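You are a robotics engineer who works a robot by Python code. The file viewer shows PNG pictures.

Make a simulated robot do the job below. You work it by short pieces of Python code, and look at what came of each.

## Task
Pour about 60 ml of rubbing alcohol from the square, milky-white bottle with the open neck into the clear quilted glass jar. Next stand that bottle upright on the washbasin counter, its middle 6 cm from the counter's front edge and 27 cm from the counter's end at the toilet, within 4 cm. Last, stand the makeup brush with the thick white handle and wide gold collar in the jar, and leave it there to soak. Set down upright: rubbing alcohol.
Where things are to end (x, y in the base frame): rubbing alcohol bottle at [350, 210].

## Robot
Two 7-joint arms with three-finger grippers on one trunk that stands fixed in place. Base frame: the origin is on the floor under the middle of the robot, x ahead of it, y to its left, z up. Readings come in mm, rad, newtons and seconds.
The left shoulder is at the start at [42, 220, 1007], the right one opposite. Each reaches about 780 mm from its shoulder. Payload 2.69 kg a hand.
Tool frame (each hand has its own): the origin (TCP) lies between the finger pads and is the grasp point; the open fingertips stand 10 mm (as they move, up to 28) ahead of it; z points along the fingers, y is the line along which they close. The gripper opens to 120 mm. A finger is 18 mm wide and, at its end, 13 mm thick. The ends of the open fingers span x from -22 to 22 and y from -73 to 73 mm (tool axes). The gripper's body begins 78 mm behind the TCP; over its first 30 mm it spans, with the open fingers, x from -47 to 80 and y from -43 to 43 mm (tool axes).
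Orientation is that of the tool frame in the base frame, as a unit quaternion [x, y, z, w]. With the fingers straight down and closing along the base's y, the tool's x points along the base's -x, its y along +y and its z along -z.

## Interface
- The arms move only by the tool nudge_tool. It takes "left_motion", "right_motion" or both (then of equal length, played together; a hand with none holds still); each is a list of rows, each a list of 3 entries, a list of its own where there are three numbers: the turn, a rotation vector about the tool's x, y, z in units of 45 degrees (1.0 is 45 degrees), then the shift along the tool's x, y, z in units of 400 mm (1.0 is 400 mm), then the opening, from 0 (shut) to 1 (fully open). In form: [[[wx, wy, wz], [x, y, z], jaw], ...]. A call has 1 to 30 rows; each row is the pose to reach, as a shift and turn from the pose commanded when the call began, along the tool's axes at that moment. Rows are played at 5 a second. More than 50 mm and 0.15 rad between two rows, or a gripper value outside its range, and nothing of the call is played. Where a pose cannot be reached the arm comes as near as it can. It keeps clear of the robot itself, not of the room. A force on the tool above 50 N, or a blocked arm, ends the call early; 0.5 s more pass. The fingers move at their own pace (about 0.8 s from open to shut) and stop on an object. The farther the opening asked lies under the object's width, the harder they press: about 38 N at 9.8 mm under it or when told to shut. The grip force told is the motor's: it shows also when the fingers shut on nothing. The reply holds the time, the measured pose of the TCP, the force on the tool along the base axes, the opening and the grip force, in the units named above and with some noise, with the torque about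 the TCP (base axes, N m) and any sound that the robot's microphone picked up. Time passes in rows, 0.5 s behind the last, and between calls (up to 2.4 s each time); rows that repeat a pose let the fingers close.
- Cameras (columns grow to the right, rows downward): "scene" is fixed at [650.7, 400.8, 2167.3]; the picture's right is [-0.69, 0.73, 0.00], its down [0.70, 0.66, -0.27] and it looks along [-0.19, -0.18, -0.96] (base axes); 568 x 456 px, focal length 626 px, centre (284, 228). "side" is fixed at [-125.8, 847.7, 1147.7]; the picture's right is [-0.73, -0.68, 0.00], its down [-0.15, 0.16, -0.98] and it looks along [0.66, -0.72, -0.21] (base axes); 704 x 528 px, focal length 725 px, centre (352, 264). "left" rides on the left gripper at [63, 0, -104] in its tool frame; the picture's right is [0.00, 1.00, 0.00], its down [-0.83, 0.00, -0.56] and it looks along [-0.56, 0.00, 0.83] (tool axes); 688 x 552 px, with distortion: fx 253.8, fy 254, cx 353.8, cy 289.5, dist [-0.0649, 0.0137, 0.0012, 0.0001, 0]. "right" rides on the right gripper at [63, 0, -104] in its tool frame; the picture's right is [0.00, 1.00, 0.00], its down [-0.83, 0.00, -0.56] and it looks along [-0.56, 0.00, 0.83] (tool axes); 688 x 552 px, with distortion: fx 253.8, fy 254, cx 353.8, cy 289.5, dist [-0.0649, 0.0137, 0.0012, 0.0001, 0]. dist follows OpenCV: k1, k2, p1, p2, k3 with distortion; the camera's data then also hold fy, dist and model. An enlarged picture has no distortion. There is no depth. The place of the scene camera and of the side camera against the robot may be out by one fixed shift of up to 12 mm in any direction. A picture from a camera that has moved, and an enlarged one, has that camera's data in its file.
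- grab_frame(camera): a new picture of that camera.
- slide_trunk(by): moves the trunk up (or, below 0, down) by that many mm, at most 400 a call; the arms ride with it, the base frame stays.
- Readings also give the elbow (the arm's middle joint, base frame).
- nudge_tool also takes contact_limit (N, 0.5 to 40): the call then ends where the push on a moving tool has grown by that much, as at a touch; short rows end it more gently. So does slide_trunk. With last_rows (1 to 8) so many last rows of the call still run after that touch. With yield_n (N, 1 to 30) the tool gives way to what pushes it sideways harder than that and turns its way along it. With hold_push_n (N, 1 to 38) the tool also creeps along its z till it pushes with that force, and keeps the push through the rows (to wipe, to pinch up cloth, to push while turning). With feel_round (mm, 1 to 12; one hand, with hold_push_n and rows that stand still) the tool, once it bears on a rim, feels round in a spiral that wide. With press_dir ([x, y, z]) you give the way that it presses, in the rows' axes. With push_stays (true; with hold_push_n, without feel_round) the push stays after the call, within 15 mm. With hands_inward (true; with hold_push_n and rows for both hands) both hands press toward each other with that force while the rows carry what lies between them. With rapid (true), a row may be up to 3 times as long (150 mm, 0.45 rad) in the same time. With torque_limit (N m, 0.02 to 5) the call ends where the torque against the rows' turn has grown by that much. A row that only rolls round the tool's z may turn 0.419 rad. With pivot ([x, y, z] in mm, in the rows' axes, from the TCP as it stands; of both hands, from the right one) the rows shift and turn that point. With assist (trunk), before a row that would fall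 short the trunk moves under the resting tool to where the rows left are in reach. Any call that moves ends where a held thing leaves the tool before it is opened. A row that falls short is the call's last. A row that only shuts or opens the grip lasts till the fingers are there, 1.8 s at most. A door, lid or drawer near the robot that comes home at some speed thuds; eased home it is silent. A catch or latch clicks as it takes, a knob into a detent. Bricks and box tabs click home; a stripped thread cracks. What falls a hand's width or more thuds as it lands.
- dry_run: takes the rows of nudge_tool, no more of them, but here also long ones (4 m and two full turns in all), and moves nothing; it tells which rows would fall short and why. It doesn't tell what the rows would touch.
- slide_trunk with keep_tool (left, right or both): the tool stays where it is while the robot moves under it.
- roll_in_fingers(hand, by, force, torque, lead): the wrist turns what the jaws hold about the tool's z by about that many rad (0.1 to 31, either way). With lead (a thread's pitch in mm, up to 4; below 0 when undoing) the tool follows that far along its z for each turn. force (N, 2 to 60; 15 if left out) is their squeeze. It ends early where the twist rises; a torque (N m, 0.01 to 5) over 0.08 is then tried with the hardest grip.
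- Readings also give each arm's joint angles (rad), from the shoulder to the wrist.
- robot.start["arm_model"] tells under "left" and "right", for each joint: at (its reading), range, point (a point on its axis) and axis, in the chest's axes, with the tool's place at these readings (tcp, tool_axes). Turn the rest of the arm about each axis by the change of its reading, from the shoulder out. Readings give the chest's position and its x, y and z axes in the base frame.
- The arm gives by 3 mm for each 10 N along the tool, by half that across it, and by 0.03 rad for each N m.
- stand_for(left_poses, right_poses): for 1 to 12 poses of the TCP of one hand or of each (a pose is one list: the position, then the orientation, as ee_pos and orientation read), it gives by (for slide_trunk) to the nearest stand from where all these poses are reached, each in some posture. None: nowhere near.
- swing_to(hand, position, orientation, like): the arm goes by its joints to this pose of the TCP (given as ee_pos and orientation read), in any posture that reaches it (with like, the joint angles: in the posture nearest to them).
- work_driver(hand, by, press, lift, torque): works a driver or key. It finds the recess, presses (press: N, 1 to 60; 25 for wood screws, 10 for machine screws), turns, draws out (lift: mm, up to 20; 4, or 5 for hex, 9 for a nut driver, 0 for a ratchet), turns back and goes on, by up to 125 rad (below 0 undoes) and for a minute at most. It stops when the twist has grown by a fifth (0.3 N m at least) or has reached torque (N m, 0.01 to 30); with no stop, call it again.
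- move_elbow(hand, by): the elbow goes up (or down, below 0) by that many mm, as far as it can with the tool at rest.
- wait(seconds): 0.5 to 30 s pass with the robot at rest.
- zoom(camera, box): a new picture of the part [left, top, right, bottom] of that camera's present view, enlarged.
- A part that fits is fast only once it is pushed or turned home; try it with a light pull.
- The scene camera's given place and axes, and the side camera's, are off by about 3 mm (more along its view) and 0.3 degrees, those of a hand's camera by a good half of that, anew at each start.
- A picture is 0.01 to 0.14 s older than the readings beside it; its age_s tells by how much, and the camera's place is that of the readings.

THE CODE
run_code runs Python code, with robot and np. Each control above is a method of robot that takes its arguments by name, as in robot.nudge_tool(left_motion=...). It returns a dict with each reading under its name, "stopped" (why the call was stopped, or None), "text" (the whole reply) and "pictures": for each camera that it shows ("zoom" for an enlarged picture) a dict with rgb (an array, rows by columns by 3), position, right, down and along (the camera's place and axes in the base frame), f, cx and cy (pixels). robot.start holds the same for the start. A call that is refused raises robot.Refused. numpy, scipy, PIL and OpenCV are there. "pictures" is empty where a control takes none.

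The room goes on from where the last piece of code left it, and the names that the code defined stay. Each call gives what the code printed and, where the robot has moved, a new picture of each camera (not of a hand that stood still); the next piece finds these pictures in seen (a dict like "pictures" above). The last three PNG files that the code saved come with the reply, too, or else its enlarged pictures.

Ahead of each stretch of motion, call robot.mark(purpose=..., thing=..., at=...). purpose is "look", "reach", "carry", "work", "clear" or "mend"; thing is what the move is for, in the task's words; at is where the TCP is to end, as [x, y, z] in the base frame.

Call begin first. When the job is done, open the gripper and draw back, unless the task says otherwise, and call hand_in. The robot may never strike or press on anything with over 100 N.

Request:
begin()

```text
The code runs in /workdir/runs/start0.
time: 0.0
left_ee_pos: [317.6, 462.9, 1108.2]
left_orientation: [0.001, 1.0, 0.0, 0.001]
left_ft_force: [-0.1, 0.0, -0.2]
left_ft_torque: [0.0, 0.03, 0.02]
left_gripper_width: 119.8
left_grasp_force: 0.0
left_joint angles: [2.96, -0.058, -1.349, 1.244, 0.579, -1.775, -1.176]
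left_elbow: [205.1, 229.3, 1248.7]
right_ee_pos: [279.1, 35.6, 1143.9]
right_orientation: [0.0, 1.0, 0.0, 0.0]
right_ft_force: [0.1, -0.5, -0.1]
right_ft_torque: [0.01, -0.01, 0.01]
right_gripper_width: 120.0
right_grasp_force: 0.1
right_joint angles: [2.96, 0.017, 1.543, 1.162, -0.607, -1.911, 1.309]
right_elbow: [199.3, -197.9, 1253.2]
trunk travel left (down, up): [-375.0, 63.0]
chest position: [24.1, 0.4, 1014.9]
chest axes: [[0.9264, -0.0002, -0.3764], [0.0002, 1.0, 0.0], [0.3764, -0.0001, 0.9264]]
at 0 s; pictures: scene, right, left, side
```

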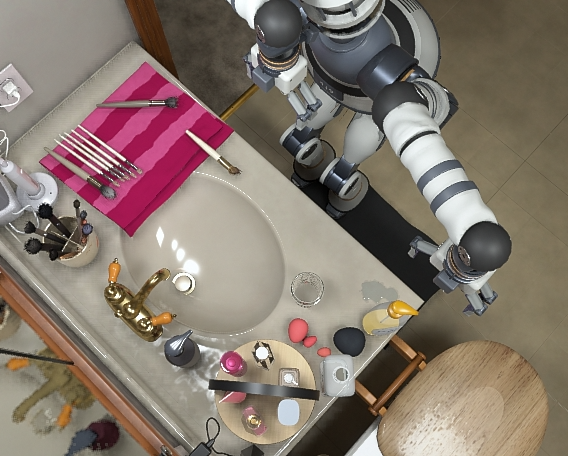

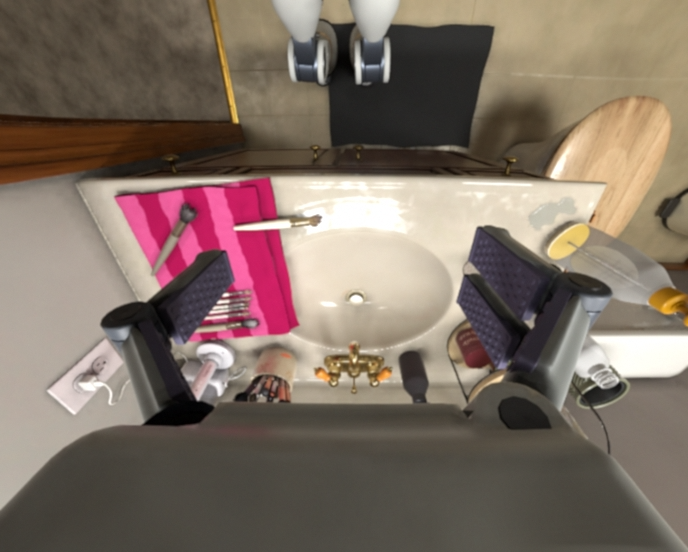

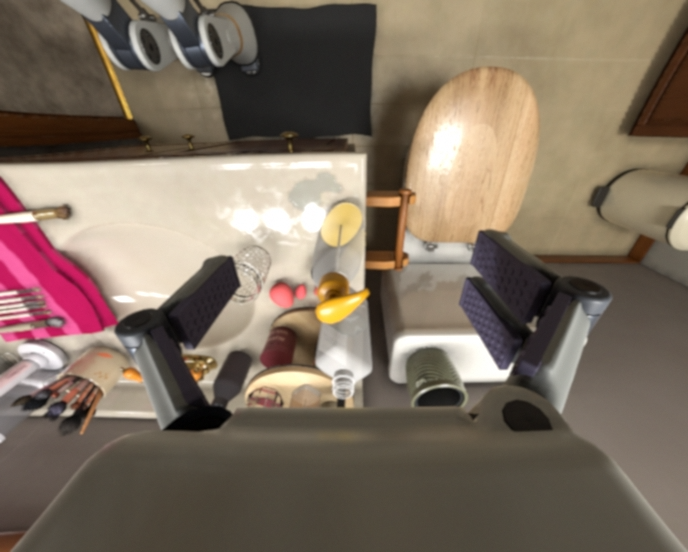

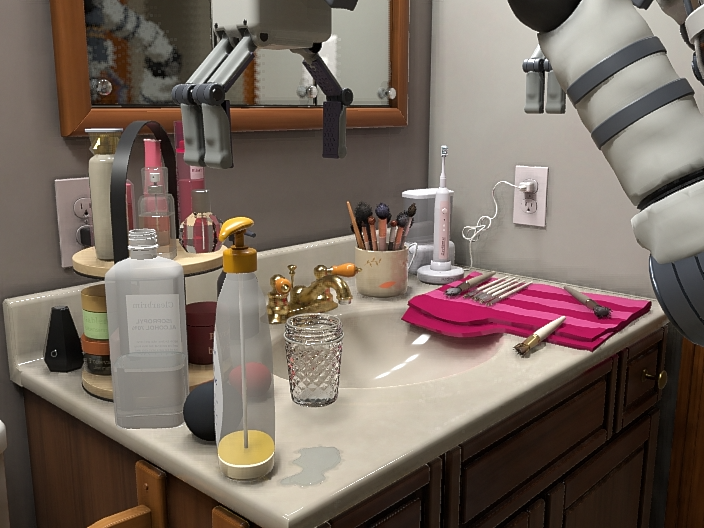

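```python
import numpy as np, json
from PIL import Image
print(robot.start.keys())
for k,v in robot.start['pictures'].items():
    print(k,{kk:vv for kk,vv in v.items() if kk!='rgb'})
print(robot.start['arm_model'])
Z={}
def zz(name,cam,box):
    r=robot.zoom(camera=cam,box=box)
    p=r['pictures']['zoom']; Z[name]=p
    Image.fromarray(p['rgb']).save(name+'.png')
    print(name,p['rgb'].shape,{kk:vv for kk,vv in p.items() if kk!='rgb'})
    return p
zz('s1','side',[80,200,360,500])
zz('t1','scene',[270,250,440,420])
zz('t2','scene',[150,90,290,210])
```

```text
dict_keys(['stopped', 'text', 'time', 'left_ee_pos', 'left_orientation', 'left_ft_force', 'left_ft_torque', 'left_gripper_width', 'left_grasp_force', 'left_joint angles', 'left_elbow', 'right_ee_pos', 'right_orientation', 'right_ft_force', 'right_ft_torque', 'right_gripper_width', 'right_grasp_force', 'right_joint angles', 'right_elbow', 'trunk travel left (down, up)', 'chest position', 'chest axes', 'pictures', 'arm_model'])
scene {'position': array([ 650.7,  400.8, 2167.3]), 'right': array([-0.688 ,  0.7257,  0.    ]), 'down': array([ 0.6995,  0.6632, -0.2661]), 'along': array([-0.1931, -0.1831, -0.9639]), 'f': 626.4, 'cx': 284.0, 'cy': 228.0, 'age_s': 0.049}
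right {'position': array([ 216.4,   35.5, 1248.8]), 'right': array([-3.4e-03,  1.0e+00, -3.0e-04]), 'down': array([0.8304, 0.0029, 0.5571]), 'along': array([ 0.5571,  0.0017, -0.8304]), 'f': 253.8, 'cx': 353.8, 'cy': 289.5, 'fy': 254.0, 'dist': array([-0.0649,  0.0137,  0.0012,  0.0001,  0.    ]), 'model': 'radial', 'age_s': 0.028}
left {'position': array([ 256.1,  463.6, 1213. ]), 'right': array([ 6.4e-03,  1.0e+00, -2.0e-04]), 'down': array([ 0.8307, -0.0052,  0.5567]), 'along': array([ 0.5567, -0.0038, -0.8307]), 'f': 253.8, 'cx': 353.8, 'cy': 289.5, 'fy': 254.0, 'dist': array([-0.0649,  0.0137,  0.0012,  0.0001,  0.    ]), 'model': 'radial', 'age_s': 0.034}
side {'position': array([-125.8,  847.7, 1147.7]), 'right': array([-0.7334, -0.6798,  0.    ]), 'down': array([-0.1456,  0.1571, -0.9768]), 'along': array([ 0.664 , -0.7164, -0.2142]), 'f': 725.3, 'cx': 352.0, 'cy': 264.0, 'age_s': 0.054}
{'left': {'at': [2.96008, -0.05829, -1.34966, 1.2439, 0.57893, -1.77535, -1.1767], 'range': [[-1.15192, 2.96706], [-0.40143, 2.56563], [-2.56563, 2.56563], [0.03491, 2.51327], [-2.86234, 2.86234], [-2.00713, 2.00713], [-3.00197, 3.00197]], 'point': [[20.0, 154.2, 0.0], [20.0, 220.2, 0.0], [35.8, 215.1, 85.8], [78.9, 230.8, 286.4], [105.1, 298.1, 341.0], [154.8, 463.3, 401.5], [175.5, 463.4, 350.5]], 'axis': [[0.0, -1.0, 0.0], [-0.9836, 0.0, 0.1806], [-0.1803, 0.0583, -0.9819], [-0.9573, 0.219, 0.1887], [-0.272, -0.9037, -0.3307], [0.8549, -0.3847, 0.348], [-0.3772, -0.0006, 0.9261]], 'slides': [False, False, False, False, False, False, False], 'tcp': [237.9, 463.4, 197.3], 'tool_axes': [[-0.9261, 0.0007, -0.3772], [0.0005, 1.0, 0.0008], [0.3772, 0.0006, -0.9261]]}, 'right': {'at': [2.96043, 0.01798, 1.54287, 1.16309, -0.60703, -1.91148, 1.30917], 'range': [[-1.15192, 2.96706], [-0.40143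, 2.56563], [-2.56563, 2.56563], [0.03491, 2.51327], [-2.86234, 2.86234], [-2.00713, 2.00713], [-3.00197, 3.00197]], 'point': [[20.0, -154.2, 0.0], [20.0, -220.2, 0.0], [35.7, -221.8, 85.9], [73.3, -197.2, 286.7], [86.3, -130.5, 346.7], [104.5, 35.9, 420.1], [125.2, 35.9, 369.2]], 'axis': [[0.0, -1.0, 0.0], [0.9836, 0.0, -0.1802], [0.1802, -0.018, 0.9835], [-0.9832, 0.0279, 0.1806], [0.0997, 0.9104, 0.4016], [0.8949, -0.2584, 0.3637], [0.3766, 0.0004, -0.9264]], 'slides': [False, False, False, False, False, False, False], 'tcp': [187.5, 35.9, 215.9], 'tool_axes': [[-0.9264, -0.0003, -0.3766], [-0.0004, 1.0, 0.0003], [0.3766, 0.0004, -0.9264]]}}
s1 (528, 704, 3) {'position': array([-125.8,  847.7, 1147.7]), 'right': array([-0.7334, -0.6798,  0.    ]), 'down': array([-0.1456,  0.1571, -0.9768]), 'along': array([ 0.664 , -0.7164, -0.2142]), 'f': 1276.6, 'cx': 584.3, 'cy': 112.6, 'age_s': 0.054}
t1 (456, 568, 3) {'position': array([ 650.7,  400.8, 2167.3]), 'right': array([-0.688 ,  0.7257,  0.    ]), 'down': array([ 0.6995,  0.6632, -0.2661]), 'along': array([-0.1931, -0.1831, -0.9639]), 'f': 1680.3, 'cx': 93.6, 'cy': -59.0, 'age_s': 0.049}
t2 (456, 568, 3) {'position': array([ 650.7,  400.8, 2167.3]), 'right': array([-0.688 ,  0.7257,  0.    ]), 'down': array([ 0.6995,  0.6632, -0.2661]), 'along': array([-0.1931, -0.1831, -0.9639]), 'f': 2380.4, 'cx': 527.2, 'cy': 524.4, 'age_s': 0.049}
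at 0 s; pictures: s1.png, t1.png, t2.png
```

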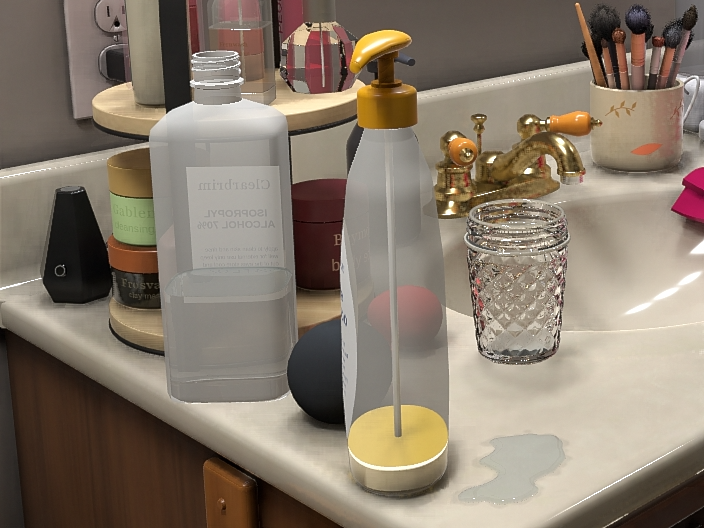

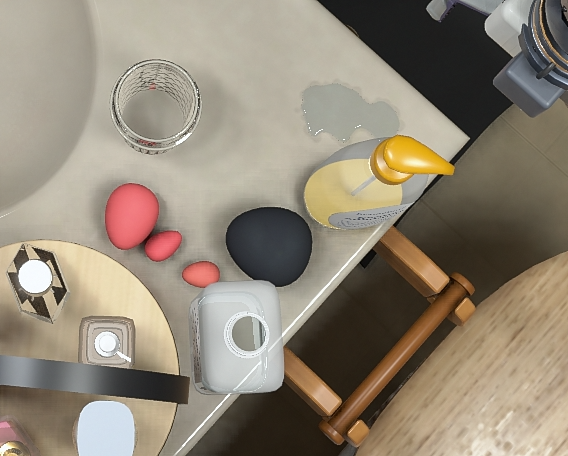

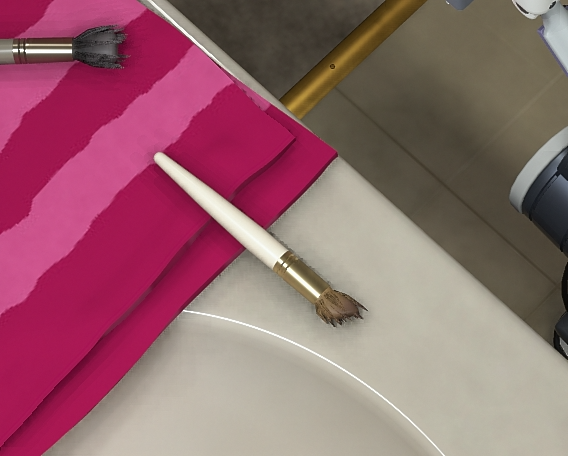

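```python
zz('l1','left',[220,130,400,270])
zz('l2','left',[270,290,410,420])
zz('r1','right',[210,160,350,270])
```

```text
l1 (548, 688, 3) {'position': array([ 256.1,  463.6, 1213. ]), 'right': array([ 6.4e-03,  1.0e+00, -2.0e-04]), 'down': array([ 0.8307, -0.0052,  0.5567]), 'along': array([ 0.5567, -0.0038, -0.8307]), 'f': 933.0, 'cx': 513.3, 'cy': 616.0, 'age_s': 0.034}
l2 (548, 688, 3) {'position': array([ 256.1,  463.6, 1213. ]), 'right': array([ 6.4e-03,  1.0e+00, -2.0e-04]), 'down': array([ 0.8307, -0.0052,  0.5567]), 'along': array([ 0.5567, -0.0038, -0.8307]), 'f': 1047.2, 'cx': 402.7, 'cy': -2.0, 'age_s': 0.034}
r1 (548, 688, 3) {'position': array([ 216.4,   35.5, 1248.8]), 'right': array([-3.4e-03,  1.0e+00, -3.0e-04]), 'down': array([0.8304, 0.0029, 0.5571]), 'along': array([ 0.5571,  0.0017, -0.8304]), 'f': 1199.9, 'cx': 705.7, 'cy': 638.0, 'age_s': 0.028}
at 0 s; pictures: l1.png, l2.png, r1.png
```

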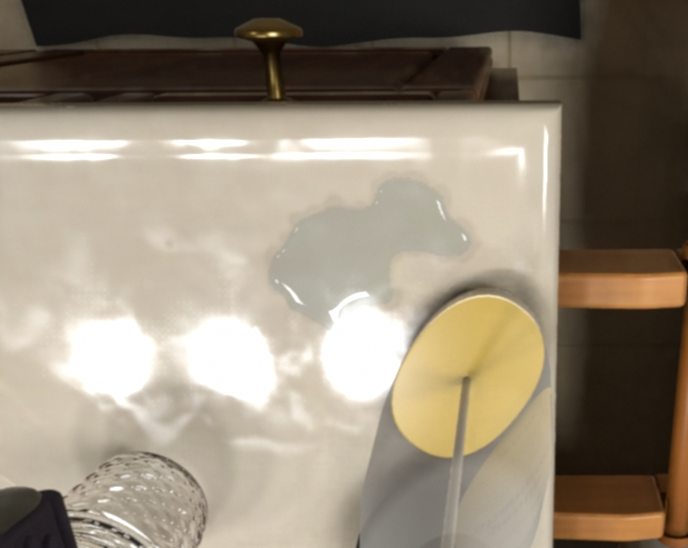

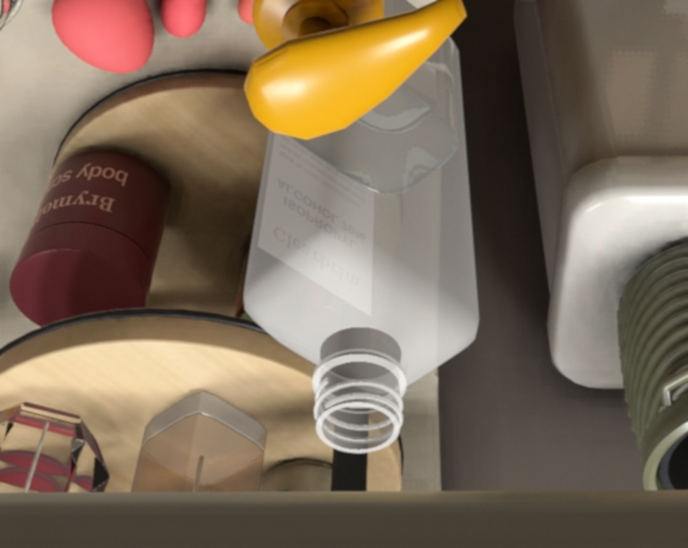

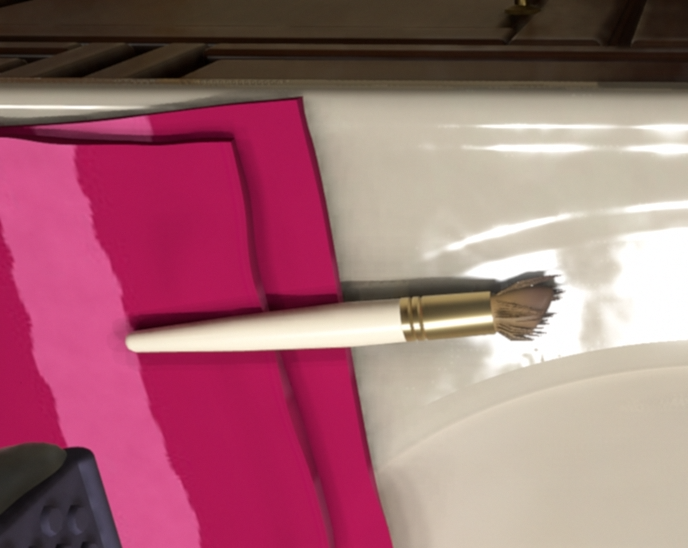

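```python
zz('s2','side',[80,220,220,330])
zz('s3','side',[80,335,220,445])
zz('s4','side',[250,300,390,420])
```

```text
s2 (528, 704, 3) {'position': array([-125.8,  847.7, 1147.7]), 'right': array([-0.7334, -0.6798,  0.    ]), 'down': array([-0.1456,  0.1571, -0.9768]), 'along': array([ 0.664 , -0.7164, -0.2142]), 'f': 3481.6, 'cx': 1321.6, 'cy': 211.2, 'age_s': 0.054}
s3 (528, 704, 3) {'position': array([-125.8,  847.7, 1147.7]), 'right': array([-0.7334, -0.6798,  0.    ]), 'down': array([-0.1456,  0.1571, -0.9768]), 'along': array([ 0.664 , -0.7164, -0.2142]), 'f': 3481.6, 'cx': 1321.6, 'cy': -340.8, 'age_s': 0.054}
s4 (528, 704, 3) {'position': array([-125.8,  847.7, 1147.7]), 'right': array([-0.7334, -0.6798,  0.    ]), 'down': array([-0.1456,  0.1571, -0.9768]), 'along': array([ 0.664 , -0.7164, -0.2142]), 'f': 3191.5, 'cx': 492.8, 'cy': -158.4, 'age_s': 0.054}
at 0 s; pictures: s2.png, s3.png, s4.png
```

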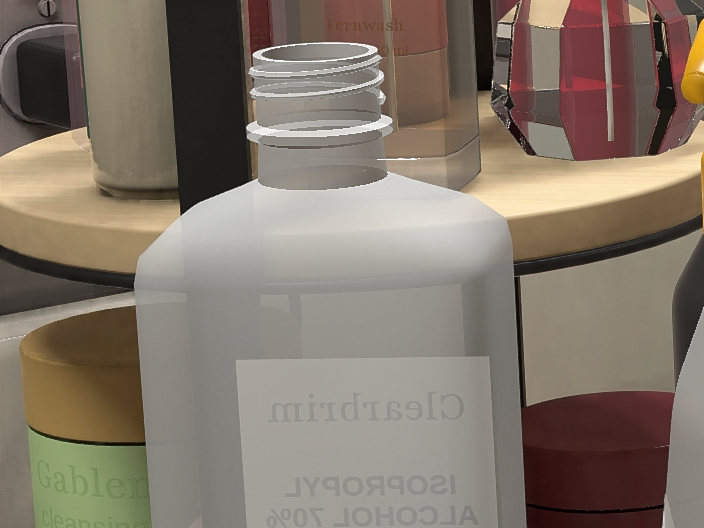

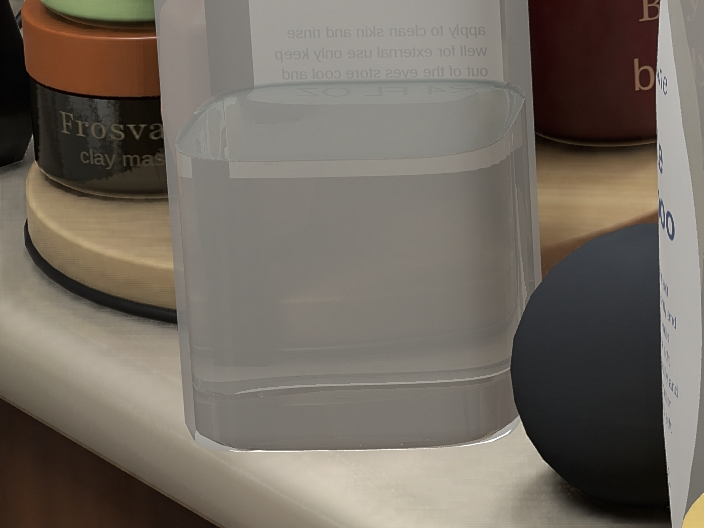

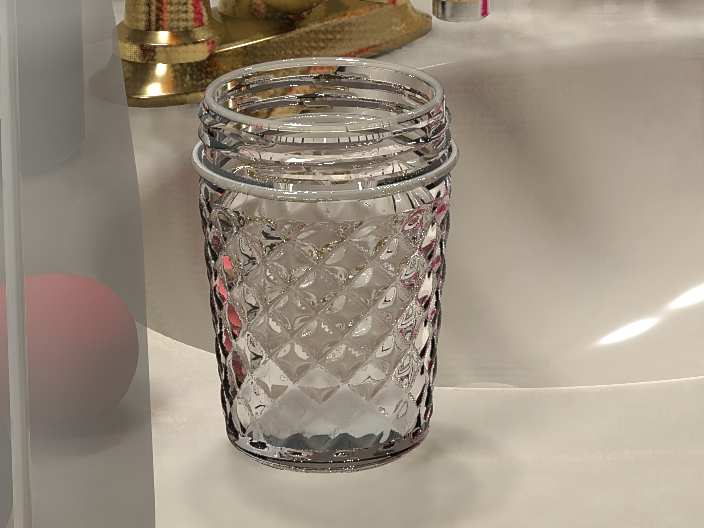

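```python
zz('s5','side',[480,280,620,385])
zz('t3','scene',[290,325,390,405])
zz('s6','side',[200,420,380,528])
```

```text
s5 (528, 704, 3) {'position': array([-125.8,  847.7, 1147.7]), 'right': array([-0.7334, -0.6798,  0.    ]), 'down': array([-0.1456,  0.1571, -0.9768]), 'along': array([ 0.664 , -0.7164, -0.2142]), 'f': 3647.4, 'cx': -643.7, 'cy': -80.5, 'age_s': 0.054}
t3 (456, 568, 3) {'position': array([ 650.7,  400.8, 2167.3]), 'right': array([-0.688 ,  0.7257,  0.    ]), 'down': array([ 0.6995,  0.6632, -0.2661]), 'along': array([-0.1931, -0.1831, -0.9639]), 'f': 3558.1, 'cx': -34.1, 'cy': -550.2, 'age_s': 0.049}
s6 (528, 704, 3) {'position': array([-125.8,  847.7, 1147.7]), 'right': array([-0.7334, -0.6798,  0.    ]), 'down': array([-0.1456,  0.1571, -0.9768]), 'along': array([ 0.664 , -0.7164, -0.2142]), 'f': 2836.9, 'cx': 594.5, 'cy': -504.5, 'age_s': 0.054}
at 0 s; pictures: s5.png, t3.png, s6.png
```

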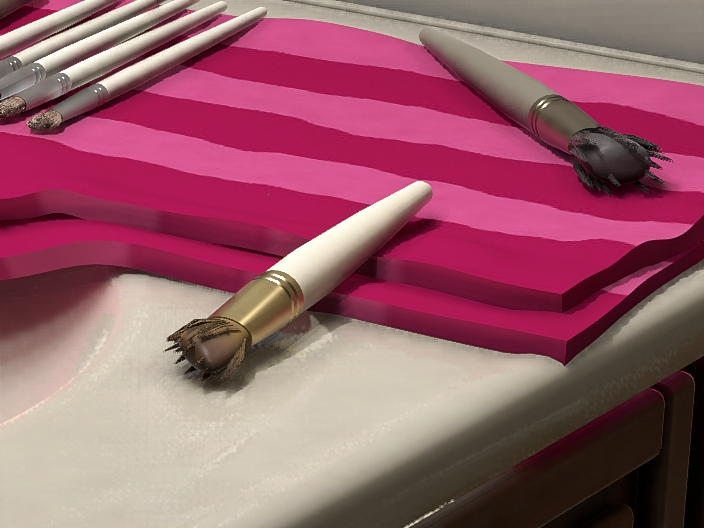

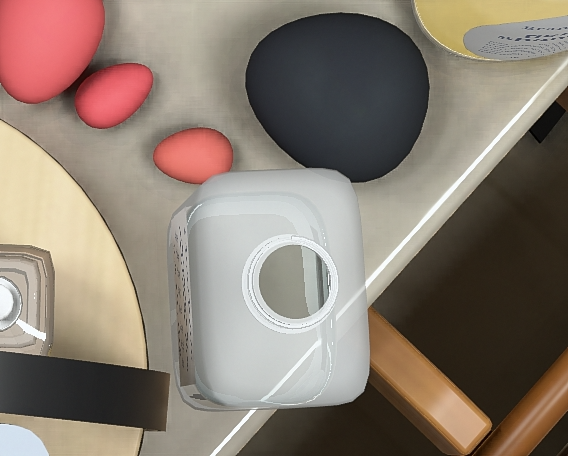

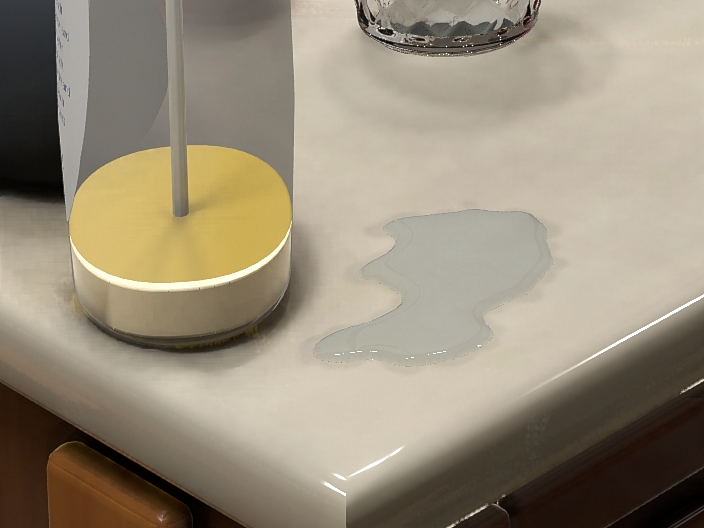

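```python
import cv2
from scipy.spatial.transform import Rotation as Rot
from scipy.optimize import least_squares
P0=robot.start['pictures']
for k in P0: Z[k+'0']=P0[k]
def ray(p,u,v):
    if isinstance(p,str): p=Z[p]
    if 'dist' in p and p.get('dist') is not None:
        K=np.array([[p['f'],0,p['cx']],[0,p['fy'],p['cy']],[0,0,1]])
        x,y=cv2.undistortPointsIter(np.array([[[u,v]]],float),K,np.array(p['dist']),None,None,(3,100,1e-9))[0,0]
    else:
        x=(u-p['cx'])/p['f'];y=(v-p['cy'])/p['f']
    d=np.array(p['along'])+x*np.array(p['right'])+y*np.array(p['down'])
    return np.array(p['position'],float),d/np.linalg.norm(d)
def proj(p,X):
    if isinstance(p,str): p=Z[p]
    d=np.atleast_2d(X)-p['position']
    c=np.stack([d@p['right'],d@p['down'],d@p['along']],1)
    if 'dist' in p and p.get('dist') is not None:
        K=np.array([[p['f'],0,p['cx']],[0,p['fy'],p['cy']],[0,0,1]])
        return cv2.projectPoints(c.astype(float),np.zeros(3),np.zeros(3),K,np.array(p['dist']))[0][:,0]
    return np.stack([p['cx']+p['f']*c[:,0]/c[:,2],p['cy']+p['f']*c[:,1]/c[:,2]],1)
def tri(*obs):
    A=np.zeros((3,3));b=np.zeros(3);rs=[]
    for o in obs:
        c,d=ray(*o);M=np.eye(3)-np.outer(d,d);A+=M;b+=M@c;rs.append((c,M))
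    X=np.linalg.solve(A,b)
    return X.round(1),[round(float(np.linalg.norm(M@(X-c))),1) for c,M in rs]
def onz(p,u,v,z):
    c,d=ray(p,u,v);return (c+d*(z-c[2])/d[2]).round(1)
print('mouth fixed',tri(('s2',315,52),('t3',295,281)))
print('mouth left+side',tri(('s2',315,52),('l2',359,426)))
print('mouth left+top',tri(('t3',295,281),('l2',359,426)))
print('jar rim',tri(('s4',324,96),('t1',155,104)))
print('brush tip fixed',tri(('s5',424,190),('t2',159,157)))
print('brush tip r+side',tri(('s5',424,190),('r1',131,342)))
print('brush tip r+top',tri(('t2',159,157),('r1',131,342)))
print('collar fixed',tri(('s5',285,287),('t2',282,262)))
print('collar r+side',tri(('s5',285,287),('r1',402,319)))
print('towel corner fixed',tri(('s5',566,341),('t2',337,154)))
print('towel corner r+side',tri(('s5',566,341),('r1',302,98)))
print('towel corner r+top',tri(('t2',337,154),('r1',302,98)))
print('pump tube bottom fixed',tri(('s6',181,214),('t1',354,194)))
print('pump tube l+side',tri(('s6',181,214),('l1',465,378)))
print('pump tube l+top',tri(('t1',354,194),('l1',465,378)))
print('puddle tip', tri(('s6',314,352),('l1',470,240)), tri(('s6',314,352),('t1',399,120)))
```

```text
mouth fixed (array([ 546.7,  445.2, 1018.5]), [0.9, 0.9])
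mouth left+side (array([ 543.6,  448.2, 1019.3]), [0.2, 0.2])
mouth left+top (array([ 546.3,  446.3, 1017.5]), [1.9, 1.9])
jar rim (array([458.4, 282.9, 900.8]), [0.2, 0.2])
brush tip fixed (array([ 369.2, -176.8,  823.9]), [2.1, 2.1])
brush tip r+side (array([ 371.2, -174.9,  823.4]), [0.8, 0.8])
brush tip r+top (array([ 369.2, -172.9,  831.1]), [1.9, 1.9])
collar fixed (array([363.2, -77. , 817.1]), [0.6, 0.6])
collar r+side (array([364.3, -76. , 817.2]), [0.9, 0.9])
towel corner fixed (array([ 289. , -104.3,  811.4]), [1.5, 1.5])
towel corner r+side (array([ 290.1, -100.7,  811.8]), [1.0, 1.0])
towel corner r+top (array([289.9, -99.8, 820.2]), [2.0, 2.0])
pump tube bottom fixed (array([390.7, 440.5, 822.7]), [0.7, 0.7])
pump tube l+side (array([393.5, 440.8, 822. ]), [1.4, 1.4])
pump tube l+top (array([391.8, 441. , 829.3]), [1.2, 1.2])
puddle tip (array([340.7, 444.1, 805.6]), [1.3, 1.3]) (array([326.1, 437.8, 811.5]), [13.2, 13.2])
at 0 s; pictures: none, as the robot has not moved
```

```python
from PIL import ImageDraw
print('corner', tri(('s6',346,505),('l1',562,101),('t1',469,138)))
def rr(a,b,r,n=8):
    pts=[]
    for sx,sy,t0 in [(1,1,0),(-1,1,90),(-1,-1,180),(1,-1,270)]:
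        for t in np.radians(np.linspace(t0,t0+90,n)):
            pts.append([sx*(a-r)+r*np.cos(t),sy*(b-r)+r*np.sin(t)])
    pts.append(pts[0]);return np.array(pts)
def ring(c,z,a,b,r,yaw):
    p=rr(a,b,r);R=np.array([[np.cos(yaw),-np.sin(yaw)],[np.sin(yaw),np.cos(yaw)]])
    q=p@R.T+np.array(c[:2]);return np.c_[q,np.full(len(q),z)]
def circ(c,z,r): return ring(c,z,r,r,r,0)
def over(name,curves,out=None,scale=1):
    p=Z[name] if isinstance(name,str) else name
    im=Image.fromarray(p['rgb']);im=im.resize((im.width*scale,im.height*scale),Image.BICUBIC);d=ImageDraw.Draw(im)
    for i,c in enumerate(curves):
        uv=proj(p,c)*scale
        d.line([tuple(x) for x in uv],fill=[(0,255,0),(255,0,0),(0,160,255)][i%3],width=1)
    if out: im.save(out)
    return im
def montage(ims,out,cols=2):
    w=max(i.width for i in ims);h=max(i.height for i in ims);rows=(len(ims)+cols-1)//cols
    M=Image.new('RGB',(w*cols,h*rows))
    for k,i in enumerate(ims): M.paste(i,((k%cols)*w,(k//cols)*h))
    M.save(out)
c=[546.5,445.3];yaw=np.radians(43.5)
a,b,r=41,29,12
cur=[ring(c,803,a-3,b-3,r,yaw),ring(c,810,a,b,r,yaw),ring(c,875,a-2,b-2,r-2,yaw),ring(c,970,a,b,r,yaw),circ(c,991,14.3),circ(c,1018.5,14),circ(c,1018.5,12)]
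montage([over(n,cur) for n in ['s2','s3','t3','l2']],'m1.png')
cj=[458.4,282.9]
cur=[circ(cj,900.8,31),circ(cj,900.8,28),circ(cj,803,25),circ(cj,810,27)]
montage([over(n,cur) for n in ['s4','t1']],'m2.png')
```

```text
corner (array([289.3, 480.1, 804.1]), [1.1, 2.9, 2.0])
at 0 s; pictures: m1.png, m2.png
```

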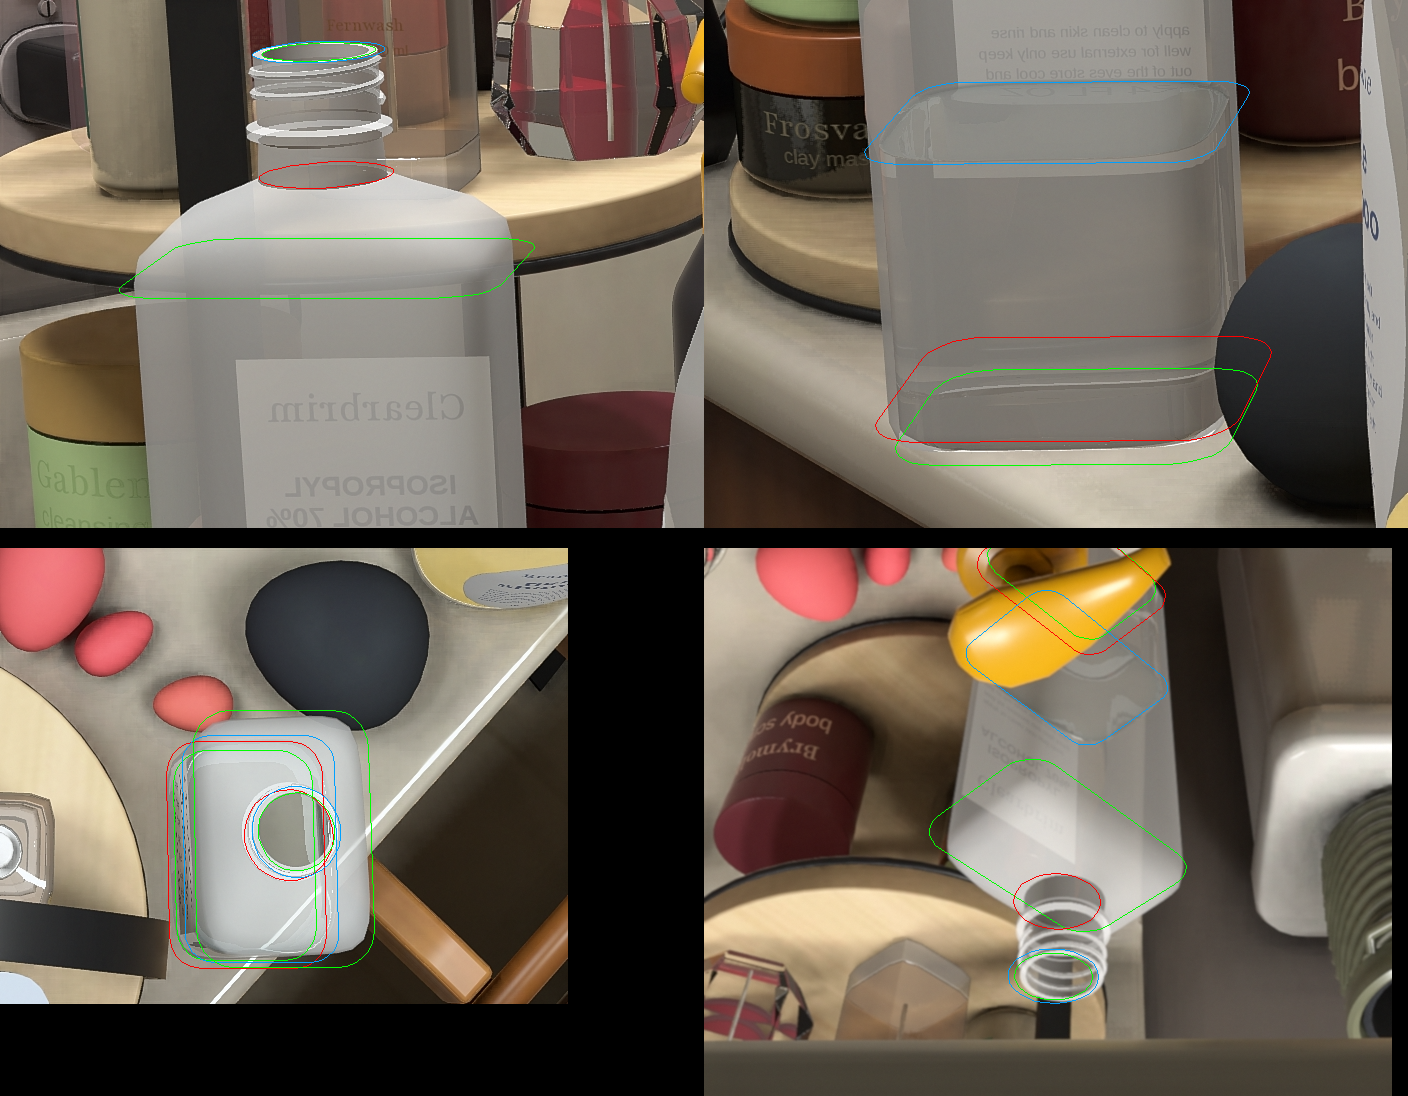

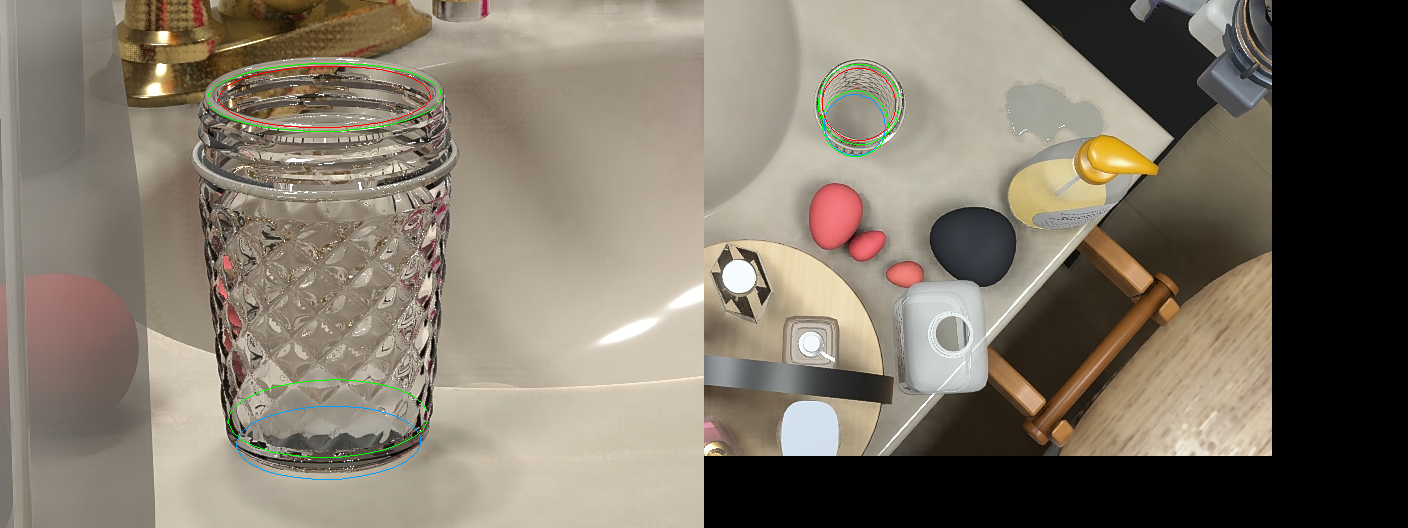

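```python
def sdf_rr(p,a,b,r):
    q=np.abs(p)-np.array([a-r,b-r]);return np.linalg.norm(np.maximum(q,0),axis=-1)+np.minimum(np.max(q,axis=-1),0)-r
sil=[('s2',136,300),('s2',514,300),('s2',146,500),('s2',524,500),('s3',164,100),('s3',533,100),('s3',186,400),('s3',540,260),
     ('t3',280,169),('t3',300,408),('t3',362,210),('t3',370,360),('t3',168,235),('t3',176,380),('t3',350,178),('t3',361,396),('t3',185,403),('t3',212,177),
     ('l2',246,280),('l2',268,150),('l2',478,310),('l2',464,100)]
def res(x):
    cx,cy,yaw,a,b,r,dlx,dly,dsx,dsy=x
    R=np.array([[np.cos(yaw),-np.sin(yaw)],[np.sin(yaw),np.cos(yaw)]]);out=[]
    for n,u,v in sil:
        c,d=ray(n,u,v)
        if n[0]=='l': c=c+[dlx,dly,0]
        if n[0]=='s': c=c+[dsx,dsy,0]
        zs=np.linspace(812,970,800);p=c+np.outer((zs-c[2])/d[2],d)
        out.append(sdf_rr((p[:,:2]-[cx,cy])@R,a,b,r).min())
    return np.r_[out,0.1*x[6:]]
s=least_squares(res,[546,446,0.78,39,28,15,0,0,0,0]);print(s.x.round(2),np.degrees(s.x[2]),res(s.x).round(1))
cx,cy,yaw,a,b,r=s.x[:6];c=[cx,cy]
cs=np.array(c)-s.x[8:10]
cur=[ring(cs,806,a-2,b-2,r,yaw),ring(cs,811,a,b,r,yaw),ring(cs,875,a-1.5,b-1.5,r-1.5,yaw),ring(cs,970,a,b,r,yaw),circ(cs,991,13.7),circ(cs,1018.5,13.3),circ(cs,1018.5,11.8)]
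montage([over(n,cur) for n in ['s2','s3','t3','l2']],'m1.png')
print('pump nozzle',tri(('s1',354,70),('t1',452,170),('l2',464,10)))
print('pump head',tri(('s1',392,36),('t1',400,152)))
print('black sponge',tri(('s1',338,368),('t1',269,245)))
print('red sponge',tri(('s1',405,315),('t1',132,215)))
zz('t4','scene',[190,320,370,456]);zz('s7','side',[50,100,290,290])
```

```text
[546.18 444.69   0.79  37.7   27.46  11.6   -6.4   -3.09  -4.87   0.95] 45.43804234928193 [-0.2 -0.1  0.8 -0.2 -0.6  0.1 -0.5 -0.2  0.5  0.1  0.2 -0.3  0.2 -0.2
  0.3  0.3  0.4 -0.   0.1 -0.4 -0.4  0.2 -0.6 -0.3 -0.5  0.1]
pump nozzle (array([ 375.4,  473.2, 1035.6]), [1.5, 2.5, 3.0])
pump head (array([ 390.8,  437. , 1045.1]), [0.4, 0.4])
black sponge (array([469.8, 419.6, 832.9]), [2.6, 2.6])
red sponge (array([525.3, 324.2, 824.4]), [1.5, 1.5])
t4 (456, 568, 3) {'position': array([ 650.7,  400.8, 2167.3]), 'right': array([-0.688 ,  0.7257,  0.    ]), 'down': array([ 0.6995,  0.6632, -0.2661]), 'along': array([-0.1931, -0.1831, -0.9639]), 'f': 1976.7, 'cx': 296.6, 'cy': -263.5, 'age_s': 0.049}
s7 (528, 704, 3) {'position': array([-125.8,  847.7, 1147.7]), 'right': array([-0.7334, -0.6798,  0.    ]), 'down': array([-0.1456,  0.1571, -0.9768]), 'along': array([ 0.664 , -0.7164, -0.2142]), 'f': 2015.7, 'cx': 857.8, 'cy': 455.7, 'age_s': 0.054}
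at 0 s; pictures: m1.png, t4.png, s7.png
```

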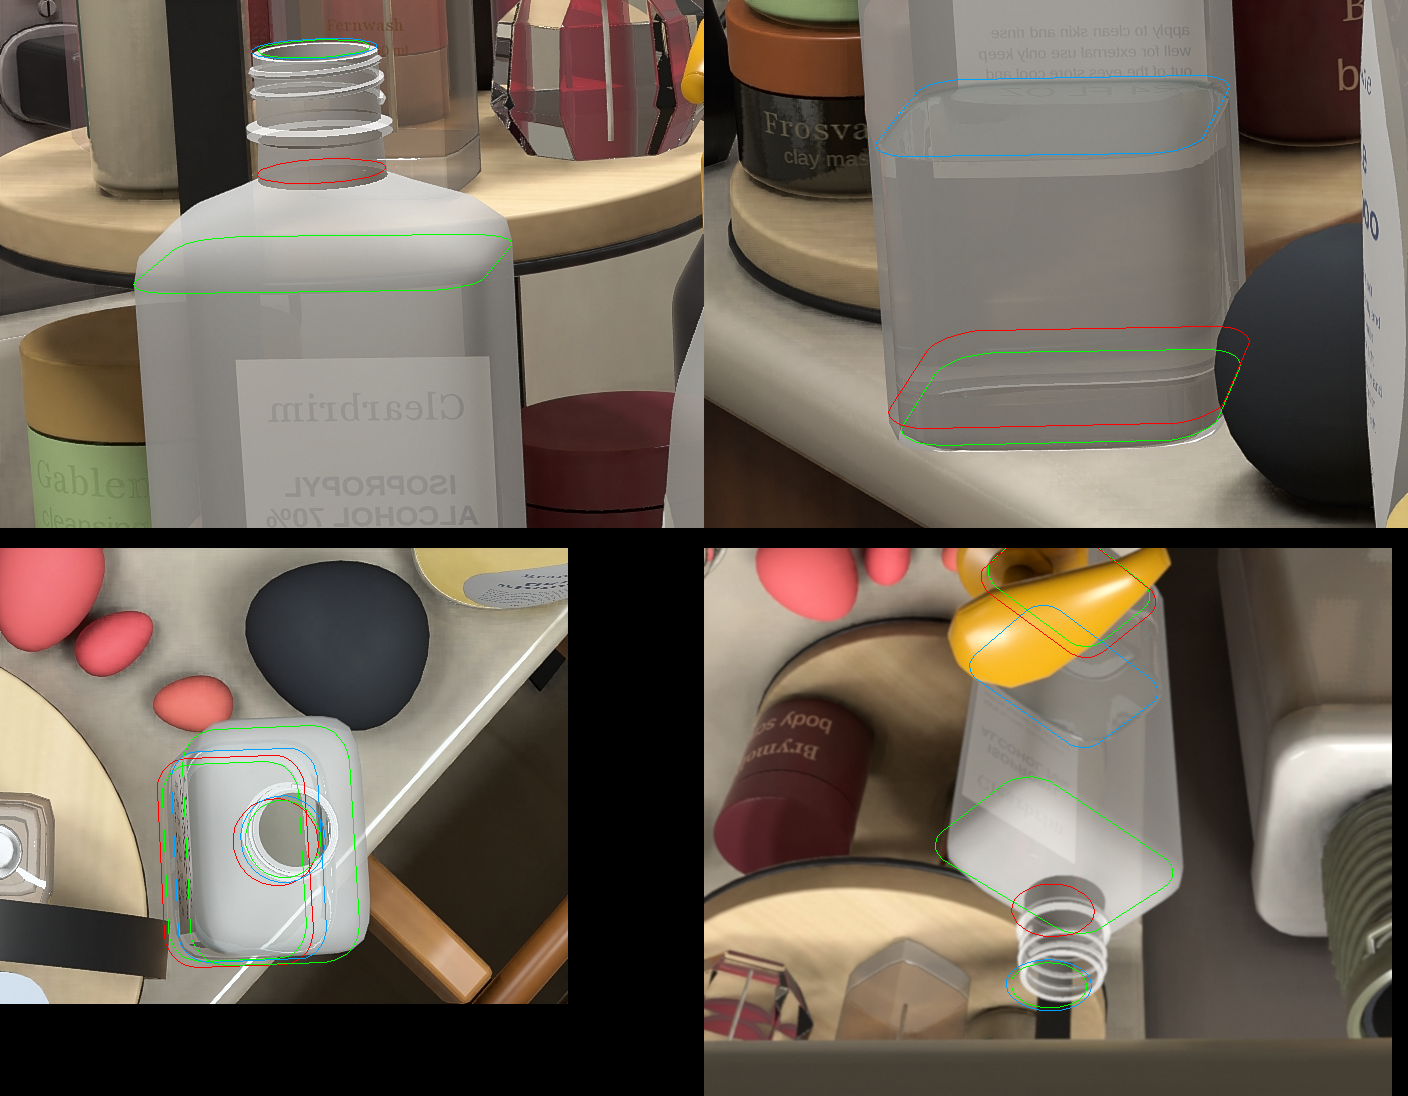

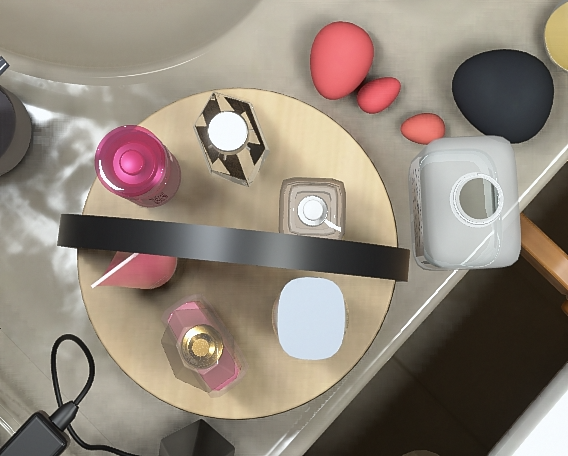

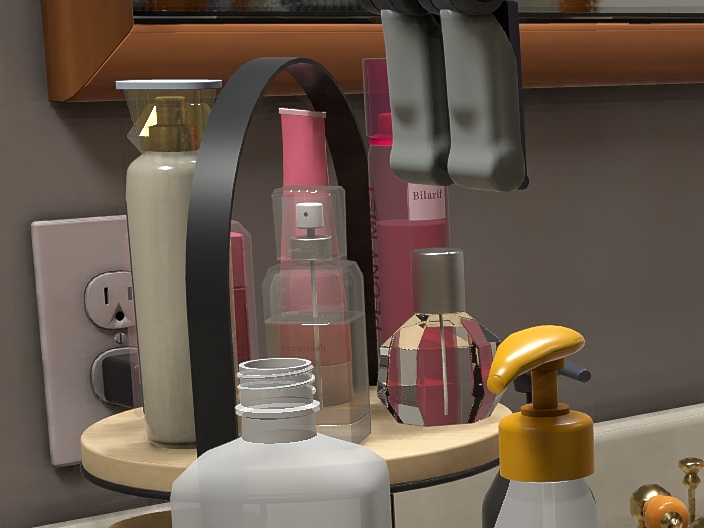

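```python
print('tray',onz('t4',237,254,965),onz('t4',398,254,965), 'handle',tri(('t4',404,265),('s7',215,300)))
AM=robot.start['arm_model']
def chest(r): return np.array(r['chest position']),np.array(r['chest axes']).T
def fk(hand,q,ch):
    m=AM[hand];R=np.eye(3);t=np.zeros(3);pts=[]
    for i in range(7):
        p=np.array(m['point'][i]);ax=np.array(m['axis'][i]);ax=ax/np.linalg.norm(ax)
        pts.append(R@p+t)
        Ri=Rot.from_rotvec(ax*(q[i]-m['at'][i])).as_matrix()
        t=R@(p-Ri@p)+t;R=R@Ri
    cp,cR=ch
    return cR@(R@np.array(m['tcp'])+t)+cp, cR@R@np.array(m['tool_axes']).T, np.array([cR@p+cp for p in pts])
CH=chest(robot.start)
for h in ['left','right']:
    print(fk(h,robot.start[h+'_joint angles'],CH))
def ik(hand,p,R,q0,ch,w=2.0):
    rg=np.array(AM[hand]['range']);q0=np.clip(q0,rg[:,0]+1e-3,rg[:,1]-1e-3)
    def f(q):
        pp,RR,_=fk(hand,q,ch)
        return np.r_[pp-p,300*Rot.from_matrix(RR@R.T).as_rotvec(),w*(q-q0)]
    s=least_squares(f,q0,bounds=(rg[:,0],rg[:,1]))
    return s.x,np.linalg.norm(f(s.x)[:6])
def frame(z,x):
    z=np.array(z,float);z/=np.linalg.norm(z);x=np.array(x,float);x=x-z*(x@z);x/=np.linalg.norm(x)
    return np.stack([x,np.cross(z,x),z],1)
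def quat(R): return Rot.from_matrix(R).as_quat().tolist()
np.set_printoptions(suppress=True,precision=2,linewidth=160)
n=np.array([1,-1,0])/2**.5;w=np.array([1,1,0])/2**.5;UP=np.array([0,0,1.])
rng=np.random.default_rng(0)
for nm,xx in [('camtop',UP),('cambelow',-UP)]:
    Rg=frame(n,xx);sols=[]
    for k in range(14):
        rg=np.array(AM['left']['range']);q,e=ik('left',np.array([546,445,915]),Rg,rng.uniform(rg[:,0],rg[:,1]),CH,0.3)
        if e<1: print(nm,q,fk('left',q,CH)[2][3])
```

```text
tray [663.2 364.3 965. ] [598.  433.1 965. ] handle (array([ 603.2,  437.5, 1036.5]), [0.1, 0.1])
(array([ 318.98421964,  463.74244273, 1107.93342995]), array([[-9.99917177e-01,  6.24492122e-04,  9.11876199e-04],
       [ 5.82786786e-04,  1.00000024e+00,  2.33207767e-04],
       [-9.12175258e-04,  1.68713898e-04, -9.99917226e-01]]), array([[  42.65884   ,  154.596     , 1007.372     ],
       [  42.67204   ,  220.596     , 1007.372     ],
       [  89.60994106,  215.50955913, 1080.90748911],
       [ 205.07313558,  231.23628159, 1250.49740603],
       [ 249.9387257 ,  298.53774007, 1291.16508765],
       [ 318.84845721,  463.72326947, 1328.38316456],
       [ 318.83175818,  463.80311934, 1273.34524919]]))
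(array([ 279.12875119,   36.65215865, 1144.2563148 ]), array([[-9.99969221e-01, -2.87690375e-04, -1.15217885e-04],
       [-3.07334556e-04,  9.99999533e-01,  1.05040900e-03],
       [ 1.14996783e-04,  1.06155824e-03, -9.99968757e-01]]), array([[  42.59716   , -153.804     , 1007.372     ],
       [  42.58396   , -219.804     , 1007.372     ],
       [  89.49339047, -221.33015966, 1081.02140272],
       [ 199.96989384, -196.55747742, 1252.82395625],
       [ 234.62722002, -129.87255035, 1303.5117968 ],
       [ 279.16466767,   36.50879758, 1364.6683498 ],
       [ 279.16587316,   36.54453434, 1309.72311796]]))
camtop [ 1.15  0.61 -2.51  0.96  1.52  1.65 -1.25] [217.89 400.63 857.42]
camtop [ 1.8   1.27  1.41  0.96 -2.86  1.13 -1.88] [153.59 490.44 985.25]
camtop [ 2.05  1.24  1.    0.96 -2.66  1.17 -1.97] [ 160.74  488.27 1003.23]
camtop [ 1.9   1.26  1.26  0.96 -2.79  1.14 -1.91] [155.82 489.96 991.68]
camtop [ 1.27  1.22  2.27  0.96 -0.16 -1.12  1.47] [146.79 486.95 945.58]
camtop [ 2.36  0.79 -0.29  0.96 -1.61  1.6  -2.25] [ 235.63  433.88 1061.04]
camtop [ 2.38  1.04  0.21  0.96 -2.11  1.35 -2.17] [ 193.03  468.81 1044.61]
camtop [-0.87  1.98 -2.57  0.96 -2.4   1.24 -2.08] [ 173.62  481.67 1024.53]
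camtop [ 1.17  1.19  2.46  0.96  2.86  1.13 -1.62] [147.16 483.93 934.29]
camtop [ 2.19  1.2   0.74  0.96  0.63 -1.2   1.11] [ 167.63  485.02 1015.95]
camtop [ 2.24  1.18  0.65  0.96  0.69 -1.22  1.08] [ 170.84  483.27 1020.85]
cambelow [ 1.58  1.27  1.76  0.96  0.11 -1.12 -1.8 ] [149.78 490.31 970.13]
cambelow [-1.15  1.89 -2.04  0.96  0.43 -1.16 -1.95] [158.72 489.03 998.51]
cambelow [ 1.49  0.39 -1.9   0.96  0.71  2.01  1.71] [278.06 355.64 898.05]
cambelow [ 2.07  0.46 -0.98  0.96 -0.71  2.01  1.07] [ 293.38  370.98 1018.85]
cambelow [ 1.17  1.19  2.47  0.96 -0.29 -1.13 -1.61] [147.33 483.72 933.77]
cambelow [-0.89  2.52  2.53  0.96  1.92 -1.81 -2.21] [ 267.1   402.96 1051.81]
cambelow [ 1.68  1.27  1.6   0.96  0.19 -1.12 -1.84] [151.34 490.54 976.97]
cambelow [-0.93  2.57  2.44  0.96 -1.1   1.86  0.95] [ 274.83  394.45 1045.74]
cambelow [ 2.39  0.9  -0.09  0.96 -1.82  1.49  0.91] [ 216.95  450.2  1057.49]
at 0 s; pictures: none, as the robot has not moved
```

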